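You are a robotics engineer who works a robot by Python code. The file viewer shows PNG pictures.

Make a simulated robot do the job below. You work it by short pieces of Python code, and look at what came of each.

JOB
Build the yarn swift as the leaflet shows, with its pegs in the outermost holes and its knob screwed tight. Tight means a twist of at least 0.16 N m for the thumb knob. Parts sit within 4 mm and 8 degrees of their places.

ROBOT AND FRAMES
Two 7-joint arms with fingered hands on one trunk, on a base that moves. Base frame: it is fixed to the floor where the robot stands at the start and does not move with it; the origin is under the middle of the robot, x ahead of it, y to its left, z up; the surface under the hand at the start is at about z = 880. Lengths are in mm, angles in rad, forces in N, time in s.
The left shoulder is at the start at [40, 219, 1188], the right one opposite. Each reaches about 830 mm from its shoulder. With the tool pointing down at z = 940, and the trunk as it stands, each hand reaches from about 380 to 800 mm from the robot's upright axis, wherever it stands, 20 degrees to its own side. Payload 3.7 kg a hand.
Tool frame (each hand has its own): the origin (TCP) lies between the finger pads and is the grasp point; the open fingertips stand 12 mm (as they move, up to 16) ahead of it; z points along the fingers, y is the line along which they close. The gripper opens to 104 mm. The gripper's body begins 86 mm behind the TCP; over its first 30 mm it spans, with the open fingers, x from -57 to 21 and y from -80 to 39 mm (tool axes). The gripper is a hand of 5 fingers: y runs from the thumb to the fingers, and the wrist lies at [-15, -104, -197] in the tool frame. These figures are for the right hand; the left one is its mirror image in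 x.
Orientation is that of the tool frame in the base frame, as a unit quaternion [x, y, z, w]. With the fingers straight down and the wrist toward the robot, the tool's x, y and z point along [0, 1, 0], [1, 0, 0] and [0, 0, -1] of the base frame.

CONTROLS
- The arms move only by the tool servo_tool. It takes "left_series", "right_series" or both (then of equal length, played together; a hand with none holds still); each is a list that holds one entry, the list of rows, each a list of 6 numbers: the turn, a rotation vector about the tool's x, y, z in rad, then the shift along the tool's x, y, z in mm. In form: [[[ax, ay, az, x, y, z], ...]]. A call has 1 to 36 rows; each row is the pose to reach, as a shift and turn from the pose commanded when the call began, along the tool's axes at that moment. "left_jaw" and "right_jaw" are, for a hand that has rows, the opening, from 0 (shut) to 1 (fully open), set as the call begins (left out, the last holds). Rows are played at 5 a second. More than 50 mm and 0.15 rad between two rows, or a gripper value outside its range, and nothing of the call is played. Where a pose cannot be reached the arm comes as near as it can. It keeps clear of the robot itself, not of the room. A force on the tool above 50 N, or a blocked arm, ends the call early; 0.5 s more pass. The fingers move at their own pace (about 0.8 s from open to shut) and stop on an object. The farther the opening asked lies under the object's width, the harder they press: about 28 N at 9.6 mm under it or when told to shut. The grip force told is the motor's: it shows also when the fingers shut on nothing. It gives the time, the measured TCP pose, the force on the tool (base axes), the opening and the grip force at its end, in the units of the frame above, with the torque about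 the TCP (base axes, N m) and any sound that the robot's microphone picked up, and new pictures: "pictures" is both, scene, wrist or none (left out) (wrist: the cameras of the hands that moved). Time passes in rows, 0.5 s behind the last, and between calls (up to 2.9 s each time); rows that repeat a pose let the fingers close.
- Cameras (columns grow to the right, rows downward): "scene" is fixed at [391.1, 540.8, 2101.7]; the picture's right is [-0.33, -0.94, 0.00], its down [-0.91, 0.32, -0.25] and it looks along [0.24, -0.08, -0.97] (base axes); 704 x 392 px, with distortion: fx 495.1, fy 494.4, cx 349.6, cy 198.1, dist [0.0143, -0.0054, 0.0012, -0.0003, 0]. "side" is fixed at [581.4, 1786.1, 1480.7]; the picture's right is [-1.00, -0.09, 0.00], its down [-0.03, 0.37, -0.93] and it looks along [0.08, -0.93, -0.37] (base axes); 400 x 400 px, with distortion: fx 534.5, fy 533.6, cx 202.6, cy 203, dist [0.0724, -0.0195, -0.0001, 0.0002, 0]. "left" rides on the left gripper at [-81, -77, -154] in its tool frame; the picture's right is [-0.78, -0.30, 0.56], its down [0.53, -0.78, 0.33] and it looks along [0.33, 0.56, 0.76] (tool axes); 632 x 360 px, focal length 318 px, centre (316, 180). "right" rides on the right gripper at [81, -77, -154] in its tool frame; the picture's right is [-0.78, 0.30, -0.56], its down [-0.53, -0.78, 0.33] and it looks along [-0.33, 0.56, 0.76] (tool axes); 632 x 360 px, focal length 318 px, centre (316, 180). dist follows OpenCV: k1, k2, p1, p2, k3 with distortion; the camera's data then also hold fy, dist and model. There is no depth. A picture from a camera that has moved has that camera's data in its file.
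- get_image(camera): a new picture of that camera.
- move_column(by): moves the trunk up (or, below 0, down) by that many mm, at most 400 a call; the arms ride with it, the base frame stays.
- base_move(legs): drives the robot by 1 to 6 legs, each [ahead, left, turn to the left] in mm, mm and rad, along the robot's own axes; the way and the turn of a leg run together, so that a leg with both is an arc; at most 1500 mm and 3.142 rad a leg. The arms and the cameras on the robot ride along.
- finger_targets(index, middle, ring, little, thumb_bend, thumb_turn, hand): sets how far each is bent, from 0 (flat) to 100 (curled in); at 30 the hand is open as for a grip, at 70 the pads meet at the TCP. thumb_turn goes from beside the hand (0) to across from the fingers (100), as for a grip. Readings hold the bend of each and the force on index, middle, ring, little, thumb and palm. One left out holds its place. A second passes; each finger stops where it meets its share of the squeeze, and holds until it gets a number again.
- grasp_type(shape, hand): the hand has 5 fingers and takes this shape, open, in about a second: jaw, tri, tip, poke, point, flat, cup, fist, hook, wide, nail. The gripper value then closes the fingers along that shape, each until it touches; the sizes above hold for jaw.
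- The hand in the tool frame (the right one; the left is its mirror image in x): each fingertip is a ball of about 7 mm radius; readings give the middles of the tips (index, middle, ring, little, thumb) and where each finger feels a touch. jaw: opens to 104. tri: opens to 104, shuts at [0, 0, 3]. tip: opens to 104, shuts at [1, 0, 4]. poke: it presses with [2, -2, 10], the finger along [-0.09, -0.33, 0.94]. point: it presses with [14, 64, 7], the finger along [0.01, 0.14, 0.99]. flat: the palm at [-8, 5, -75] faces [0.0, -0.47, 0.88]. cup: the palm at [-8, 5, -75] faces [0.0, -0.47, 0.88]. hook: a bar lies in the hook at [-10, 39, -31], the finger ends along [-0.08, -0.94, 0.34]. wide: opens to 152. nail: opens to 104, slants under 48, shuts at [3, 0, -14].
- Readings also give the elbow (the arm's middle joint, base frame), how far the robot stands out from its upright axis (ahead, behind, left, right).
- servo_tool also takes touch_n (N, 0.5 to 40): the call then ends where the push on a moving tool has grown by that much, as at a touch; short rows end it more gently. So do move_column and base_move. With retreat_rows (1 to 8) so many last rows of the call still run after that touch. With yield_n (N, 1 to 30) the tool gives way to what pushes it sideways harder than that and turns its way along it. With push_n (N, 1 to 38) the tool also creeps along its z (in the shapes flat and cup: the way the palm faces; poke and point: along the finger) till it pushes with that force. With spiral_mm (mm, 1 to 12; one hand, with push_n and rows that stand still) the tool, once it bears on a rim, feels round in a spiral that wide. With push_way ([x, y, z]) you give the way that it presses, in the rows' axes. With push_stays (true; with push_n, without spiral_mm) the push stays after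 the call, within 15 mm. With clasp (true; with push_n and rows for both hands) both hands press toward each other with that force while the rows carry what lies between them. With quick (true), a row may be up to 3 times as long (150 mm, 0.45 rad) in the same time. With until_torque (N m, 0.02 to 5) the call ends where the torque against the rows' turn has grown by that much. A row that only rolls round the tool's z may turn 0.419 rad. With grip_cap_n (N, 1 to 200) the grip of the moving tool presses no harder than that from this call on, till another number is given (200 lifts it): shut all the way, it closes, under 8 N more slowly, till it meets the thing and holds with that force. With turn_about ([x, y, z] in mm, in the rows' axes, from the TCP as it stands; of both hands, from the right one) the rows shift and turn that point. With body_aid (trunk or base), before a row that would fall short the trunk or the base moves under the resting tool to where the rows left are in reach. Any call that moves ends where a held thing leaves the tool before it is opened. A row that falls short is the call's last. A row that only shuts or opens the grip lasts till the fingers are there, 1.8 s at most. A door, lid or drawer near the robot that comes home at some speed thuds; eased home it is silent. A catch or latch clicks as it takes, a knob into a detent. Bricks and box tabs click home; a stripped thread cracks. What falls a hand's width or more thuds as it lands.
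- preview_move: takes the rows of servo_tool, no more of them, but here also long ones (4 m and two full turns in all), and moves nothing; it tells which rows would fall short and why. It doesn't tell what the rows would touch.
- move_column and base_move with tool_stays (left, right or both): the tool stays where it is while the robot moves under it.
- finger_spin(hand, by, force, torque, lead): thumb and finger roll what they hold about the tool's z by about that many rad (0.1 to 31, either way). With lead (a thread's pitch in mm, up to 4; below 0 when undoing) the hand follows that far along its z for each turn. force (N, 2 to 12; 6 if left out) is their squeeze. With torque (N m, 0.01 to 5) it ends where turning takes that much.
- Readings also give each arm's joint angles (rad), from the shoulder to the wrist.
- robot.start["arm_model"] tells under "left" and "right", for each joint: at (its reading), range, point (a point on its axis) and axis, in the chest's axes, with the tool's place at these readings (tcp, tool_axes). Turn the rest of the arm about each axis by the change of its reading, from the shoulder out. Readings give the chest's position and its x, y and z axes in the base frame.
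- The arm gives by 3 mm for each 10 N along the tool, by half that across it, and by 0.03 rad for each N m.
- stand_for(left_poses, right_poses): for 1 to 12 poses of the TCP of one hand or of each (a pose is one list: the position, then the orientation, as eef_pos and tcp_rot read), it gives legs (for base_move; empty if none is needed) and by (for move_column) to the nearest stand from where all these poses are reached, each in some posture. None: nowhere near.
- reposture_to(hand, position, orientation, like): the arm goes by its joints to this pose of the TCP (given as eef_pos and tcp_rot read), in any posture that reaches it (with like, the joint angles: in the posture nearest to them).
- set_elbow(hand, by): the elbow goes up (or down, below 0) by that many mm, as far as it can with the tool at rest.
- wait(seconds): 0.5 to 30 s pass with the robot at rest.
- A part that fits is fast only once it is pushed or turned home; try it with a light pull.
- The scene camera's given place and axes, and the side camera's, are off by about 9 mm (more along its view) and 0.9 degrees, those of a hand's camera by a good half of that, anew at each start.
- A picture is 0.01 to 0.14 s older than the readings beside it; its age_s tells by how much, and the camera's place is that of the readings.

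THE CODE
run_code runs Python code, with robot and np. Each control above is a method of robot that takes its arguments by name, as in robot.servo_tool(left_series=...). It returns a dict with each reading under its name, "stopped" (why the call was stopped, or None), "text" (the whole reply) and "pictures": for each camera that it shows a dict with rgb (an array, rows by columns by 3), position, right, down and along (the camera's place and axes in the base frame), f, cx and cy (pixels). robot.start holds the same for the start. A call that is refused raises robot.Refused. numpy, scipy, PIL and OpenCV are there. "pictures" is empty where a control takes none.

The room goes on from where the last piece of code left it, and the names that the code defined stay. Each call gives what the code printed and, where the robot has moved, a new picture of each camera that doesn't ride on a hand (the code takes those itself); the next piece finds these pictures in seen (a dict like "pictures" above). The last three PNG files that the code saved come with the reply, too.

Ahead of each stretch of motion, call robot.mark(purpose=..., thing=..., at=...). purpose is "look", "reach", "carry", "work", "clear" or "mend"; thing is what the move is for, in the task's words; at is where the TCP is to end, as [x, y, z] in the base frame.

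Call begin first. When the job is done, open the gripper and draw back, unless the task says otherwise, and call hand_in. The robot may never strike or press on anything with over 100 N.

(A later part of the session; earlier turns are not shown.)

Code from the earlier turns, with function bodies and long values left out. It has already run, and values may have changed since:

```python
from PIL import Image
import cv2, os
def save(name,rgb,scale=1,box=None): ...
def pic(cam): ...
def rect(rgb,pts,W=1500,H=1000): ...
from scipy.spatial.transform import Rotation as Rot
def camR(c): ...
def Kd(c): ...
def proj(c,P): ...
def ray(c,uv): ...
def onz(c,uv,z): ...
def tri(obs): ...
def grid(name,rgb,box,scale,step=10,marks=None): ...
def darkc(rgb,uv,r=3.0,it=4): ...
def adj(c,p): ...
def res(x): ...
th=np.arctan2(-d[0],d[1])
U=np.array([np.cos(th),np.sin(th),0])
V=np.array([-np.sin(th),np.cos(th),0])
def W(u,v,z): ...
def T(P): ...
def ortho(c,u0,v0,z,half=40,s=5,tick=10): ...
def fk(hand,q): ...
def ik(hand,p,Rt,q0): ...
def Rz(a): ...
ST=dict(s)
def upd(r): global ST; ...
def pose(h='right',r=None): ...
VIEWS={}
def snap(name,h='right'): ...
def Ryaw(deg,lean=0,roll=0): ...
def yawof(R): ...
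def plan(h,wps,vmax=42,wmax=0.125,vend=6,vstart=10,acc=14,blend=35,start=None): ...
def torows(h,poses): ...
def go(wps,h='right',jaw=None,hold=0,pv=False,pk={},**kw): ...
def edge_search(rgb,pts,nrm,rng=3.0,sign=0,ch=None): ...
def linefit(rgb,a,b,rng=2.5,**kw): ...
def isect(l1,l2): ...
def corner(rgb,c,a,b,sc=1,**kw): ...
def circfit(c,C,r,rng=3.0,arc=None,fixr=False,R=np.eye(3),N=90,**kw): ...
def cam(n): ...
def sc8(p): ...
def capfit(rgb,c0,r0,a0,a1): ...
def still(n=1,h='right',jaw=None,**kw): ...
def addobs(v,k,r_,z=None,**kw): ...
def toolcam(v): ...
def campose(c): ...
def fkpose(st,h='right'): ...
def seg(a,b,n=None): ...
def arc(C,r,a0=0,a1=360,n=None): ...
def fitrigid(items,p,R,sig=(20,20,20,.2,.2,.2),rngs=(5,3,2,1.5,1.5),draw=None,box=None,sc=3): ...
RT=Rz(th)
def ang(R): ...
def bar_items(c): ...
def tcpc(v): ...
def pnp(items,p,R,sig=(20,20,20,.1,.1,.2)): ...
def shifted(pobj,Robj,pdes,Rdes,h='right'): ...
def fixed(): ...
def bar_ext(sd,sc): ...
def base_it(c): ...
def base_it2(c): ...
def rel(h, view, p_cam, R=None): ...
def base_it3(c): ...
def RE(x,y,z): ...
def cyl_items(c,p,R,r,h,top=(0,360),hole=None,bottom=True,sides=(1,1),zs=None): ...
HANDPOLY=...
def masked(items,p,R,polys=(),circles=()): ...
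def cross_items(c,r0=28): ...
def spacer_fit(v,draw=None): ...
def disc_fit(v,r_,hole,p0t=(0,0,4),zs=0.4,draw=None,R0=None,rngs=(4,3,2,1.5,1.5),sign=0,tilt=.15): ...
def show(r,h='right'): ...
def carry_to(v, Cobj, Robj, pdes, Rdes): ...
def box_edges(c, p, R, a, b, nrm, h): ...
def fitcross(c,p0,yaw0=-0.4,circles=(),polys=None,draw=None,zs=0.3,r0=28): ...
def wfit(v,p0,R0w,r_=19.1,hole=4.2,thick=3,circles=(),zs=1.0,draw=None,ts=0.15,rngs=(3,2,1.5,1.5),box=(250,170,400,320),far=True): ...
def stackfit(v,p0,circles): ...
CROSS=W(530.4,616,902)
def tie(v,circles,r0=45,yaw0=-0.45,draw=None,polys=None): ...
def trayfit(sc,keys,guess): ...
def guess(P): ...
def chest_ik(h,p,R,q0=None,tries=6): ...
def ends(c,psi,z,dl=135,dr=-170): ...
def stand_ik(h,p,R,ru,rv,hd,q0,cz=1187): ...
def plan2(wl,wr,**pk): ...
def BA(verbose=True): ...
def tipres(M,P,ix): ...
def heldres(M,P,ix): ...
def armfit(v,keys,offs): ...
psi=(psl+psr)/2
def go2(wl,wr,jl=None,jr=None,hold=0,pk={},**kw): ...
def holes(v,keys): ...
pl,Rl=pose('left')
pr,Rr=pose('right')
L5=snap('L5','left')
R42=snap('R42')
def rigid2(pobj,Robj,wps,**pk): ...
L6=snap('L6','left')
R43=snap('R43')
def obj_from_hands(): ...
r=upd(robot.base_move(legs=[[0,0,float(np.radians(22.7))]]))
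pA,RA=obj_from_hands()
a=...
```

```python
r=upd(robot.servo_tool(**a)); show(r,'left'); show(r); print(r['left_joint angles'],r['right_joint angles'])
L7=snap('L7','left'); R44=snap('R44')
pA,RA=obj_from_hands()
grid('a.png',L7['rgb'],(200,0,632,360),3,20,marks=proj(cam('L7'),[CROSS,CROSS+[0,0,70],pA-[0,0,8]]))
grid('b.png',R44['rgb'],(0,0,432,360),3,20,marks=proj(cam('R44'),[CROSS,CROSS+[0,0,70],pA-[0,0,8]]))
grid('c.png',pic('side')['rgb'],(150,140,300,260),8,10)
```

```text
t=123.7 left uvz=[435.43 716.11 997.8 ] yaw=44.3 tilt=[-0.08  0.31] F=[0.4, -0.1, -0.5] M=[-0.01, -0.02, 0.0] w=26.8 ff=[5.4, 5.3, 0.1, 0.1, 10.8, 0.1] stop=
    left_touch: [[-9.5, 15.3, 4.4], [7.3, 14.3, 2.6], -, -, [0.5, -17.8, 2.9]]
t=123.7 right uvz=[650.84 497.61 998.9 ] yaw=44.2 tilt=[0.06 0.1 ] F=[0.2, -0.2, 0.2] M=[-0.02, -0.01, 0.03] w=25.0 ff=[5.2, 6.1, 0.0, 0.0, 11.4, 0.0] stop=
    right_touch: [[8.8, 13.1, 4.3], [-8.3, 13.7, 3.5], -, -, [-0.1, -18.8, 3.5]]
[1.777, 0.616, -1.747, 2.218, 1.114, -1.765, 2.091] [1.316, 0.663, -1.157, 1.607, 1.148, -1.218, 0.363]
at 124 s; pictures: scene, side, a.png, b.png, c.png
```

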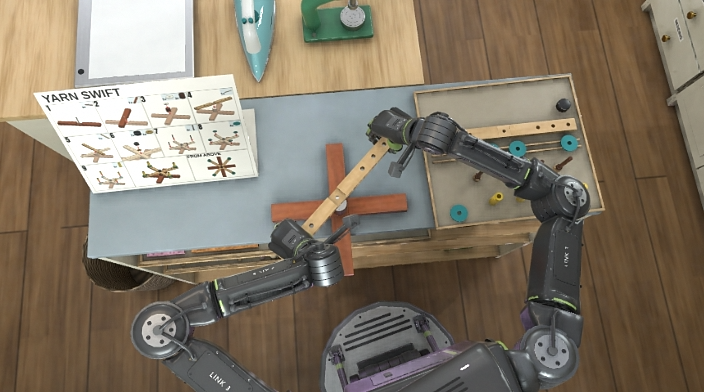

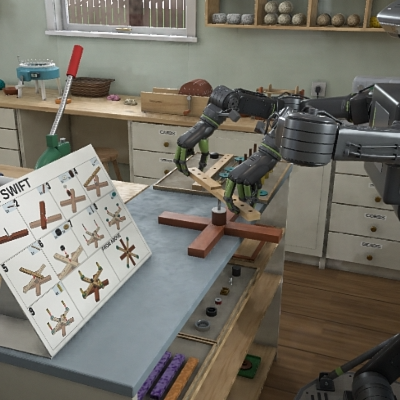

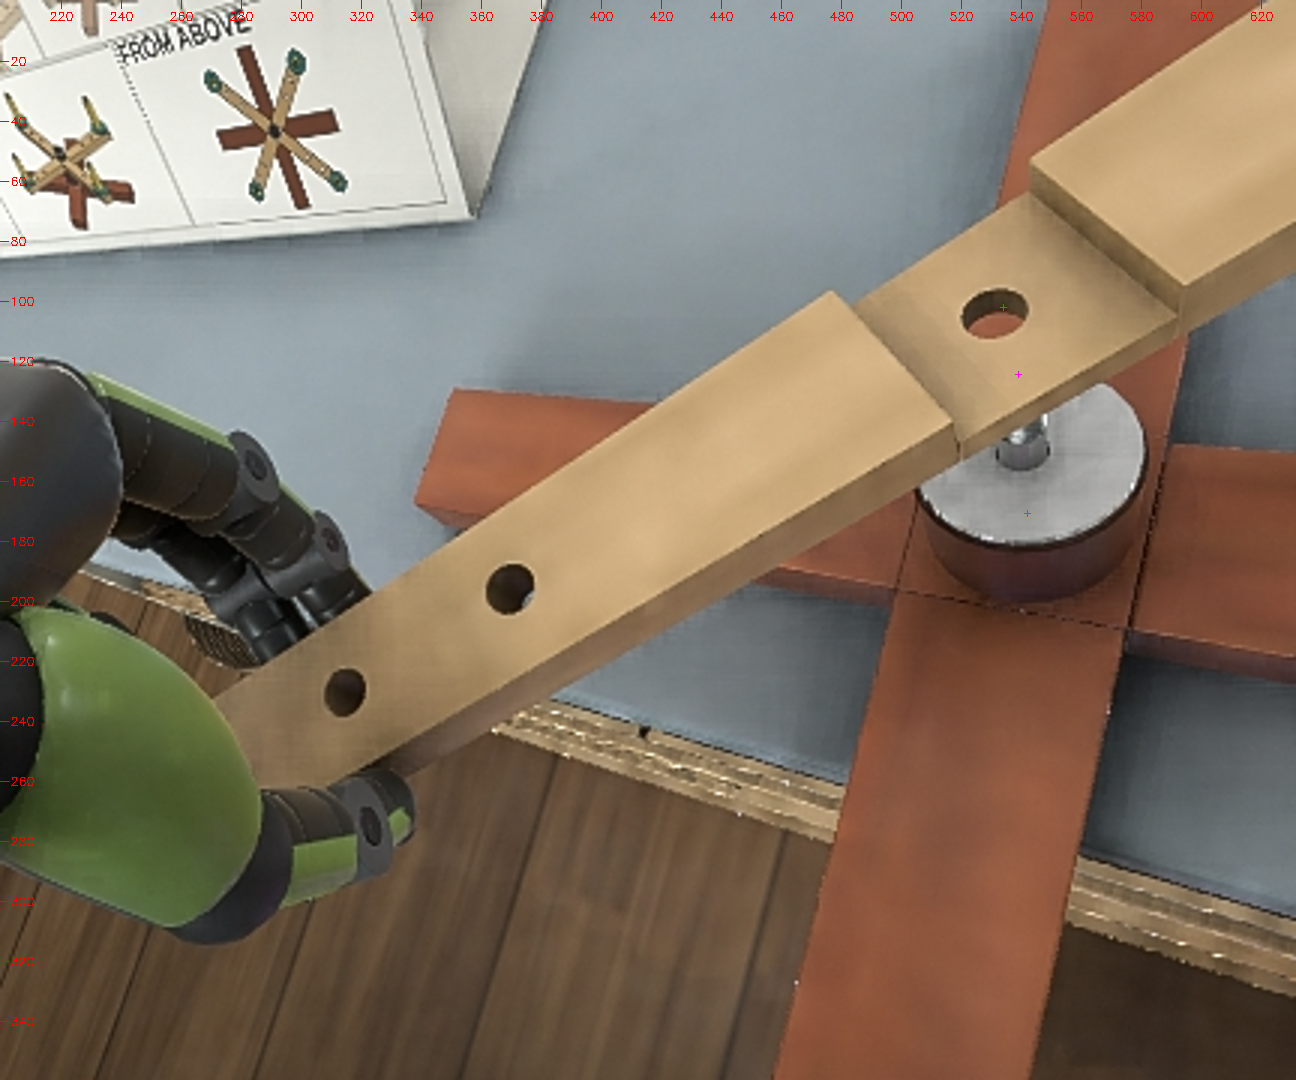

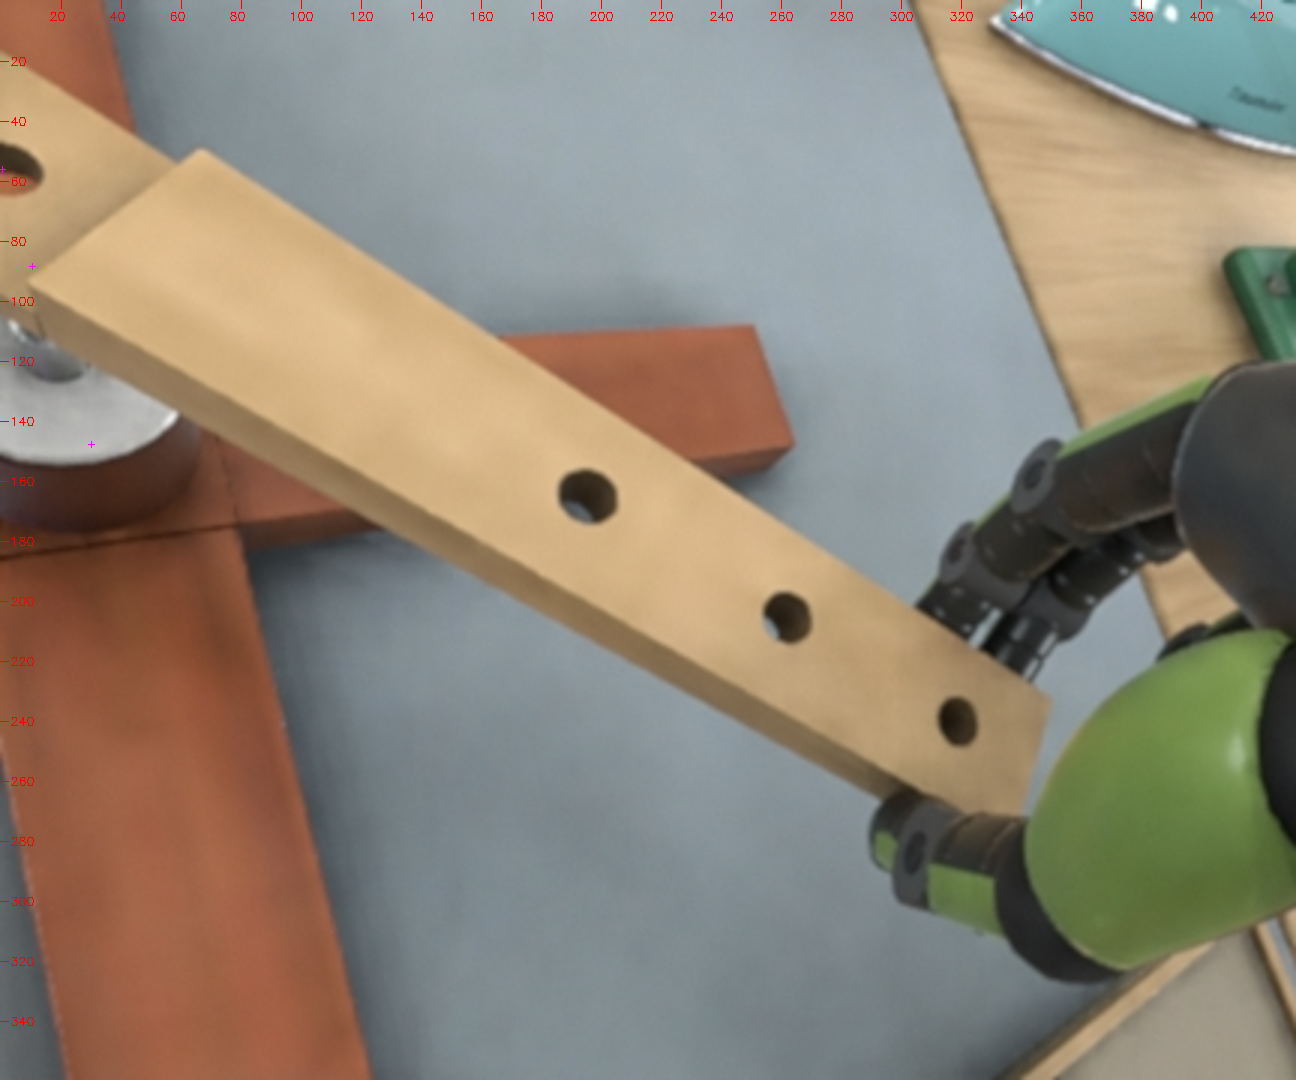

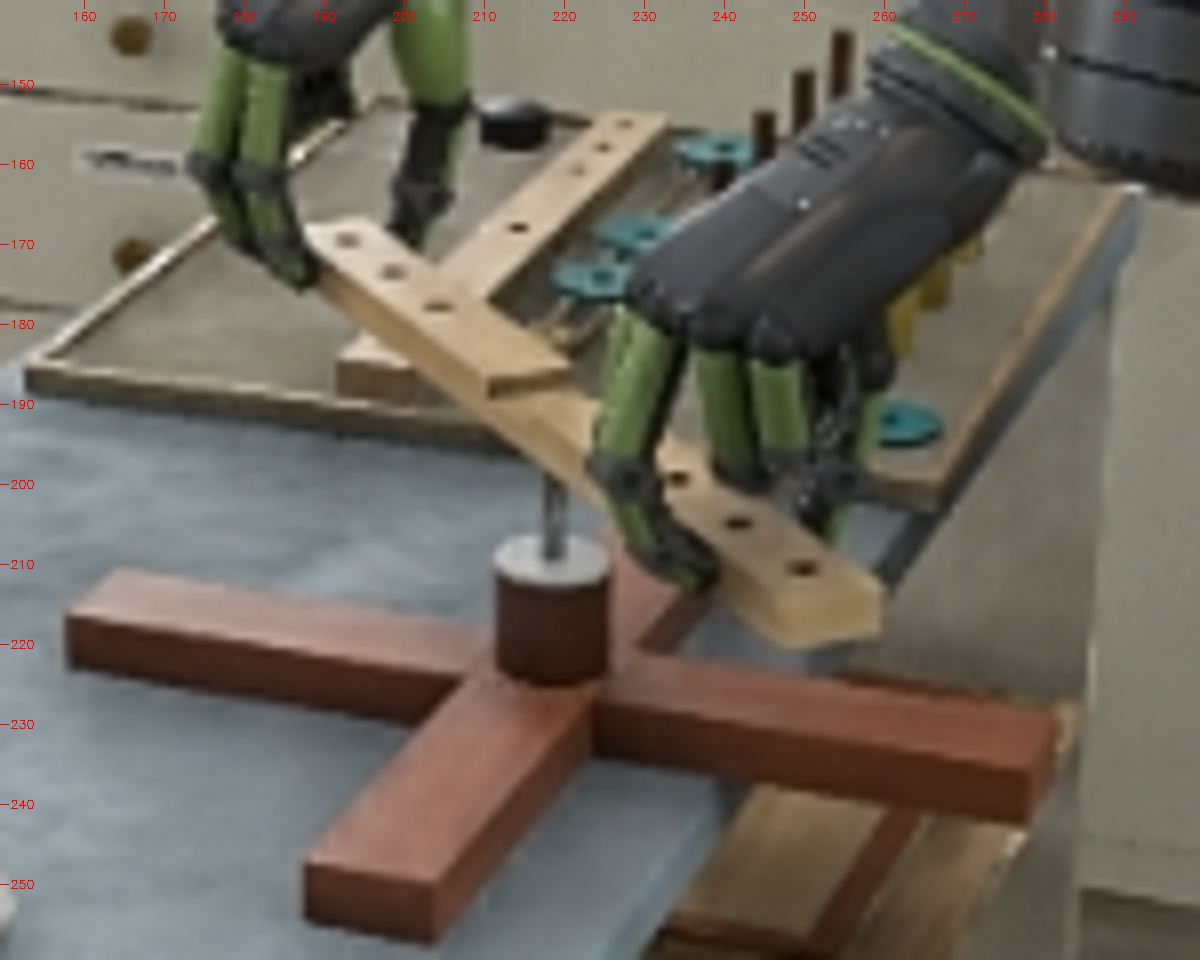

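```python
HANDPOLY_L=HANDPOLY*[-1,1]+[632,0]
def hull(c,p,R,lo,hi,grow=4):
    P=np.array([[x,y,z] for x in (lo[0],hi[0]) for y in np.linspace(lo[1],hi[1],20) for z in (lo[2],hi[2])])@R.T+p
    P=P[(P-c['position'])@c['along']>40]; q=proj(c,P)
    q=np.vstack([q+d for d in ((grow,0),(-grow,0),(0,grow),(0,-grow))]); return cv2.convexHull(np.float32(q))[:,0]
def hp(v): return HANDPOLY if VIEWS[v]['hand']=='right' else HANDPOLY_L
def arm_items(c,p,R,notch_up=True):
    its=[]
    for sx in (1,-1):
        for y0,y1 in ((20,186),(-186,-20)): its+=box_edges(c,p,R,(16*sx,y0,0),(16*sx,y1,0),(sx,0,0),16)
    for y in (-170,-130,-90,90,130,170): its.append((c,arc((0,y,0),4.95 if c['hand']=='left' else 4.8,n=30)))
    its.append((c,arc((0,0,-8 if notch_up else 0),4.2,n=30)))
    if notch_up: its+=[(c,seg((-13,16.3,0),(13,16.3,0))),(c,seg((-13,-16.3,0),(13,-16.3,0)))]
    return its
def armfit2(vs,p,R,notch_up=True,draw=None,rngs=(6,4,2,1.5,1.5),box=None,sig=(20,20,20,.1,.1,.1),circles=()):
    its=[]
    for v in vs: its+=masked(arm_items(cam(v),p,R,notch_up),p,R,[hp(v)],circles)
    p,R,sdv,er=fitrigid(its,p,R,sig=sig,rngs=rngs,draw=draw,box=box)
    e=np.degrees(Rot.from_matrix(RT.T@R).as_euler('ZYX')); print(vs,'arm',T(p),'yaw,about-y,about-x',e,sdv[:3],'hole bottom',T(p+R@[0,0,-16]),er); return p,R
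def tie_with(v,objs,circles=(),draw=None):
    c=cam(v); q=proj(c,[CROSS+[0,0,18],CROSS+[0,0,37]]); rr=c['f']*22/((CROSS-c['position'])@c['along']-20)*1.35
    polys=[hp(v)]+[hull(c,p,R,(-18,-192,-17),(18,192,1)) for p,R in objs]
    d=tie(v,list(circles)+[(q[0,0],q[0,1],rr),(q[1,0],q[1,1],rr)],r0=26,polys=polys,draw=draw); print(v,'shift',T(d))
for v in ('L7','R44'): tie_with(v,[(pA,RA)])
pl_,Rl_=armfit2(['L7'],pA,RA,draw='a.png',box=(200,0,632,360)); pr_,Rr_=armfit2(['R44'],pl_,Rl_)
pA2,RA2=armfit2(['L7','R44'],pl_,Rl_,rngs=(2,1.5))
c=cam('L7'); d=c['position']-CROSS; a_=np.degrees(np.arctan2(d[1],d[0]))
print('washer',[(z,T(circfit(c,CROSS+[0,0,z-902],19,rng=3,arc=[(a_-60,a_+130)],sign=-1)[0]),circfit(c,CROSS+[0,0,z-902],19,rng=3,arc=[(a_-60,a_+130)],sign=-1)[1]) for z in (939,941)])
```

```text
cross [529.47 616.08 900.5 ] [ 0.02 -0.01 -0.41] [0.09 0.03 0.21] [0.03, 0.06, 0.17, 0.05, 0.15, 0.12, -0.21, 0.25, 0.12, -0.09]
L7 shift [ 0.93 -0.08  1.5 ]
cross [529.42 615.88 901.3 ] [ 0.01 -0.01 -0.43] [0.07 0.12 0.21] [0.07, -0.17, -0.06, 0.17, -0.2, 0.09, -0.19]
R44 shift [0.98 0.12 0.7 ]
['L7'] arm [ 530.91  618.64 1002.97] yaw,about-y,about-x [43.99 -0.33 -0.21] [0.1  0.04 0.16] hole bottom [531.01 618.66 986.97] [-0.14, -0.17, -0.0, 0.13, 0.12, 0.36, -0.02, 0.14, 0.63, -0.13, 0.21]
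['R44'] arm [ 531.56  617.96 1002.66] yaw,about-y,about-x [44.29 -0.77  0.04] [0.05 0.08 0.15] hole bottom [531.7  618.12 986.66] [-0.04, 0.04, 0.14, -0.21, -0.17, -0.01, -0.1, 0.01]
['L7', 'R44'] arm [ 531.53  618.58 1002.21] yaw,about-y,about-x [44.02 -0.53 -0.29] [0.05 0.04 0.09] hole bottom [531.69 618.62 986.21] [0.08, -0.22, 0.11, 0.0, -0.1, 0.06, 0.05, 0.46, 0.63, -0.87, -0.26, -0.05, -0.09, 0.3, -0.14, -0.31, -0.08, -0.17, 0.46]
washer [(939, array([530.76, 615.99, 939.  ]), np.float64(19.381923387777917)), (941, array([529.93, 615.81, 941.  ]), np.float64(19.228784543069843))]
at 124 s; pictures: a.png
```

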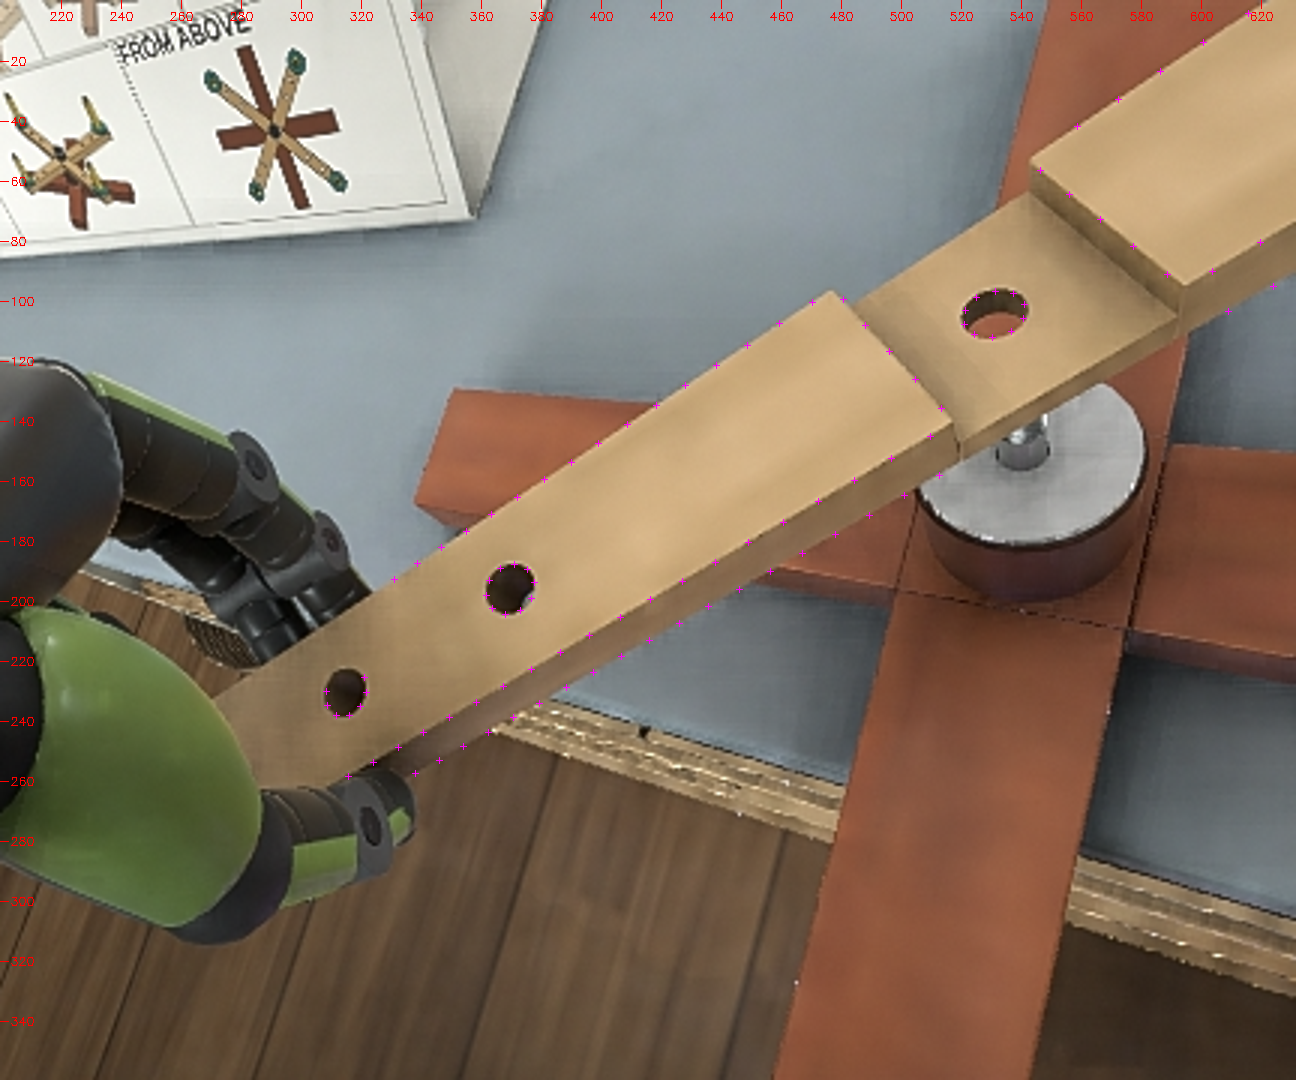

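```python
AX=W(530.3,615.9,0)
pm=(pl_+pr_)/2; Rm=Rot.from_matrix([Rl_,Rr_]).mean().as_matrix()
a=rigid2(pm,Rm,[(AX+[0,0,990],RE(0,0,44.5))],vmax=5,wmax=0.01,vstart=3,vend=3)
r=upd(robot.servo_tool(**a)); show(r,'left'); show(r)
def measA(tag,p,R):
    snap('L'+tag,'left'); snap('R'+tag)
    for v in ('L'+tag,'R'+tag): tie_with(v,[(p,R)])
    a1=armfit2(['L'+tag],p,R,rngs=(4,2,1.5,1.5)); a2=armfit2(['R'+tag],*a1,rngs=(3,2,1.5))
    return (a1[0]*0.6+a2[0]*0.4),Rot.from_matrix([a1[1],a2[1]]).mean().as_matrix()
pm,Rm=measA('a1',AX+[0,0,990],RE(0,0,44.5))
c=cam('La1'); grid('a.png',c['rgb'],(490,70,590,190),9,10,marks=proj(c,arc(AX+[0,0,972],3.6)[0][::5]))
```

```text
t=125.5 left uvz=[433.65 713.39 984.9 ] yaw=44.8 tilt=[ 0.36 -0.07] F=[1.9, -0.9, 0.2] M=[0.0, 0.01, 0.01] w=26.8 ff=[5.4, 5.3, 0.0, 0.0, 10.7, 0.1] stop=
    left_touch: [[-9.4, 15.1, 4.4], [7.7, 15.3, 3.0], -, -, [-0.5, -16.9, 2.7]]
t=125.5 right uvz=[649.27 495.66 986.2 ] yaw=44.8 tilt=[ 0.45 -0.13] F=[-2.6, 1.4, -0.9] M=[-0.04, 0.01, 0.03] w=25.0 ff=[5.3, 5.9, 0.0, 0.0, 11.5, 0.0] stop=
    right_touch: [[9.2, 14.3, 4.3], [-9.4, 14.0, 3.4], -, -, [-0.7, -17.2, 3.2]]
cross [530.   616.18 901.29] [ 0.02 -0.01 -0.36] [0.09 0.03 0.19] [-0.02, 0.04, 0.3, 0.03, 0.08, 0.08, -0.1, 0.29, 0.03, 0.03]
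La1 shift [ 0.4  -0.18  0.71]
cross [529.28 617.6  901.7 ] [ 0.   -0.01 -0.55] [0.08 0.13 0.2 ] [0.14, -0.14, -0.19, 0.23, -0.23, 0.05, -0.06]
Ra1 shift [ 1.12 -1.6   0.3 ]
['La1'] arm [529.39 616.05 989.66] yaw,about-y,about-x [44.49  0.23 -0.14] [0.1  0.04 0.16] hole bottom [529.37 615.98 973.66] [-0.07, -0.22, -0.0, 0.1, 0.18, 0.25, 0.01, 0.23, 0.57, -0.14, 0.24]
['Ra1'] arm [529.99 615.06 989.86] yaw,about-y,about-x [44.61 -0.29  0.19] [0.05 0.08 0.15] hole bottom [530.01 615.16 973.86] [-0.02, 0.04, 0.18, -0.16, -0.11, -0.1, -0.18, 0.04]
at 126 s; pictures: scene, side, a.png
```

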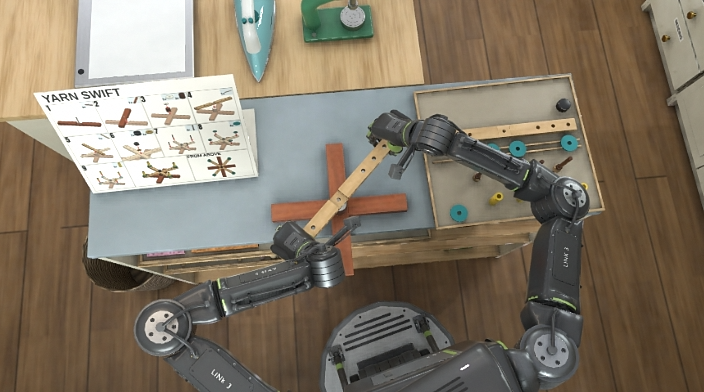

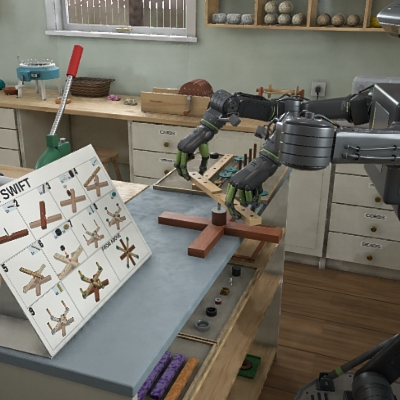

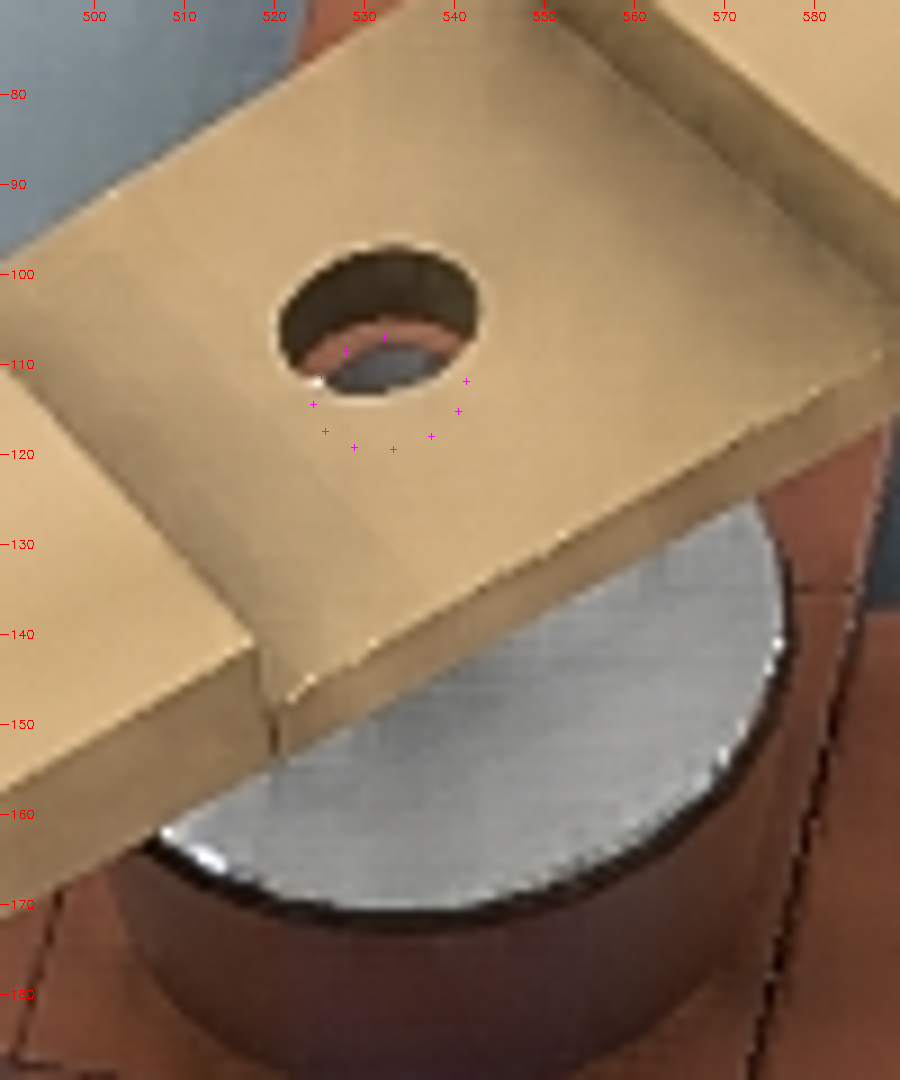

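```python
print(T(pm), ang(Rm) if True else None, T(AX))
```

```text
[529.63 615.65 989.74] [ 0.02 -0.03 44.55] [530.3 615.9   0. ]
at 126 s; pictures: none, as the robot has not moved
```

```python
robot.mark(purpose="carry",thing="arm A (notch up) onto the bolt",at=[float(x) for x in pose('right')[0]-[0,0,34]])
Rd=RT@Rot.from_euler('Z',44.8,degrees=True).as_matrix()
print(ang(Rd),ang(Rm))
p1_=W(530.2,615.85,988.7); p2_=W(530.3,615.9,979)
a=rigid2(pm,Rm,[(p1_,Rd),(p2_,Rd)],vmax=3,vstart=1.2,vend=2,acc=1,blend=0.3)
print(len(a['left_series'][0]))
r=upd(robot.servo_tool(**a,touch_n=2.5)); show(r,'left'); show(r,'right')
pm2,Rm2=measA('48',p2_,Rd)
print(T(pm2),ang(Rm2))
Image.fromarray(np.vstack([VIEWS['L48']['rgb'],VIEWS['R48']['rgb']])).resize((1264,1440),Image.LANCZOS).save('a.png')
```

```text
[ 0.   0.  44.8] [ 0.02 -0.03 44.55]
5
t=126.9 left uvz=[434.71 713.66 974.1 ] yaw=44.8 tilt=[ 0.36 -0.07] F=[0.8, -0.1, -0.8] M=[-0.02, 0.01, -0.04] w=26.8 ff=[5.4, 5.2, 0.0, 0.1, 10.7, 0.0] stop=
    left_touch: [[-9.2, 15.4, 3.6], [7.7, 14.9, 3.0], -, -, [-0.1, -17.2, 2.9]]
t=126.9 right uvz=[651.89 495.5  973.9 ] yaw=44.8 tilt=[ 0.45 -0.13] F=[-0.6, 0.7, -0.5] M=[-0.03, 0.0, 0.01] w=25.0 ff=[5.2, 6.1, 0.0, 0.1, 11.6, 0.0] stop=
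    right_touch: [[8.4, 14.0, 3.9], [-8.9, 13.8, 4.0], -, -, [0.1, -17.9, 3.1]]
cross [529.26 614.9  899.95] [ 0.03 -0.01 -0.42] [0.09 0.03 0.19] [-0.07, 0.12, 0.62, 0.15, -0.1, 0.22, 0.08, -0.17, 0.32, 0.06, 0.04]
L48 shift [1.14 1.1  2.05]
cross [528.36 618.13 901.11] [ 0.   -0.01 -0.45] [0.08 0.14 0.22] [0.13, -0.13, -0.34, 0.28, -0.18, 0.04, -0.33]
R48 shift [ 2.04 -2.13  0.89]
['L48'] arm [530.97 615.67 978.89] yaw,about-y,about-x [44.56  0.31 -0.29] [0.1  0.04 0.16] hole bottom [530.96 615.56 962.89] [-0.14, -0.12, 0.0, 0.14, 0.23, 0.46, -0.02, 0.19, 0.59, -0.07, 0.19]
['R48'] arm [531.62 614.73 979.06] yaw,about-y,about-x [44.88 -0.2   0.08] [0.05 0.08 0.16] hole bottom [531.64 614.78 963.06] [-0.04, 0.03, 0.17, -0.17, -0.11, -0.05, -0.17, 0.01]
[531.23 615.3  978.95] [-0.1   0.06 44.72]
at 127 s; pictures: scene, side, a.png
```

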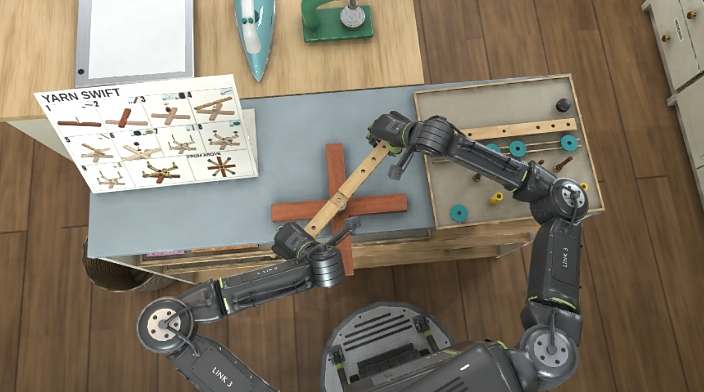

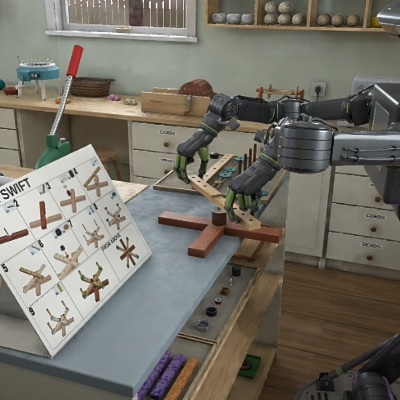

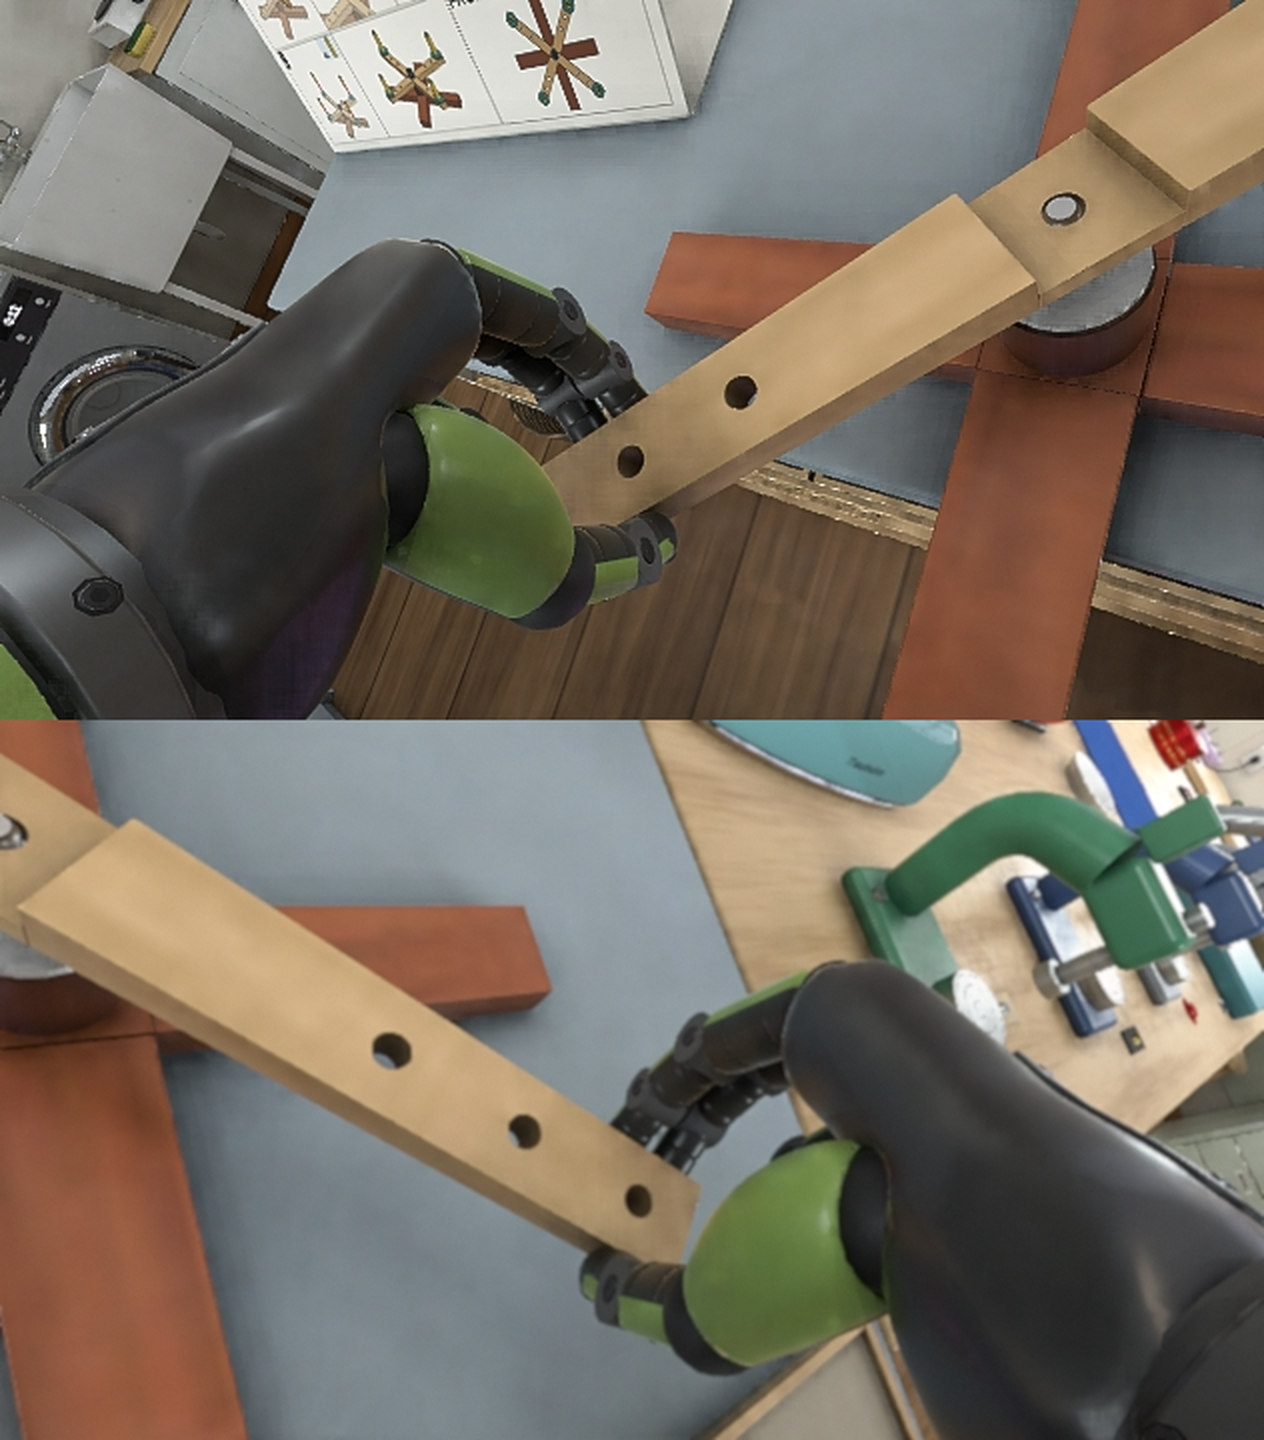

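```python
a=rigid2(pm2,Rm2,[(pm2+[0,0,-24.5]+(W(-0.3,0.2,0)-W(0,0,0)),Rm2)],vmax=5,vstart=4,vend=1.5,acc=1.5)
print(len(a['left_series'][0]))
r=upd(robot.servo_tool(**a,touch_n=2.5)); show(r,'left'); show(r,'right')
pm3,Rm3=measA('49',W(530.6,615.7,956),Rm2)
print(T(pm3),ang(Rm3))
Image.fromarray(np.vstack([VIEWS['L49']['rgb'],VIEWS['R49']['rgb']])).resize((1264,1440),Image.LANCZOS).save('a.png')
```

```text
7
t=128.9 left uvz=[434.79 712.54 951.9 ] yaw=44.9 tilt=[0.31 0.09] F=[0.5, -0.5, 0.6] M=[-0.02, -0.07, -0.03] w=26.0 ff=[5.4, 4.6, 0.1, 0.1, 10.3, 0.0] stop=stopped in row 7 (left hand): the force on the tool changed by as much as w
    left_touch: [[-7.8, 14.9, 4.1], [8.8, 14.9, 3.5], -, -, [-0.2, -16.9, 1.8]]
t=128.9 right uvz=[651.7  495.45 953.  ] yaw=44.8 tilt=[ 0.45 -0.13] F=[0.4, 0.5, -0.3] M=[-0.01, -0.01, -0.02] w=22.8 ff=[5.7, 5.5, 0.0, 0.0, 11.4, 0.0] stop=stopped in row 7 (left hand): the force on the tool changed by as much as w
    right_touch: [[7.1, 14.0, 4.0], [-8.8, 13.8, 3.9], -, -, [-0.9, -17.8, 2.7]]
cross [530.07 616.9  900.72] [ 0.02 -0.   -0.41] [0.09 0.03 0.17] [-0.13, 0.46, 0.21, -0.24, 0.25, 0.03, -0.07, 0.18, 0.09]
L49 shift [ 0.33 -0.9   1.28]
cross [528.7  616.61 901.64] [-0.01 -0.02 -0.54] [0.09 0.15 0.23] [0.19, -0.15, -0.53, 0.3, -0.17, 0.02, None]
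R49 shift [ 1.7  -0.61  0.36]
['L49'] arm [530.54 616.33 957.78] yaw,about-y,about-x [44.47  0.36 -0.11] [0.1  0.04 0.17] hole bottom [530.49 616.23 941.78] [-0.03, -0.12, 0.02, 0.11, 0.09, 0.21, 0.1, 0.17, 0.61, -0.11, 0.3]
['R49'] arm [531.13 615.46 958.02] yaw,about-y,about-x [44.6   0.04  0.04] [0.05 0.08 0.15] hole bottom [531.11 615.46 942.02] [0.01, 0.03, 0.12, -0.2, -0.16, -0.03, 0.09, -0.02]
[530.78 615.98 957.88] [-0.04  0.2  44.53]
at 129 s; pictures: scene, side, a.png
```

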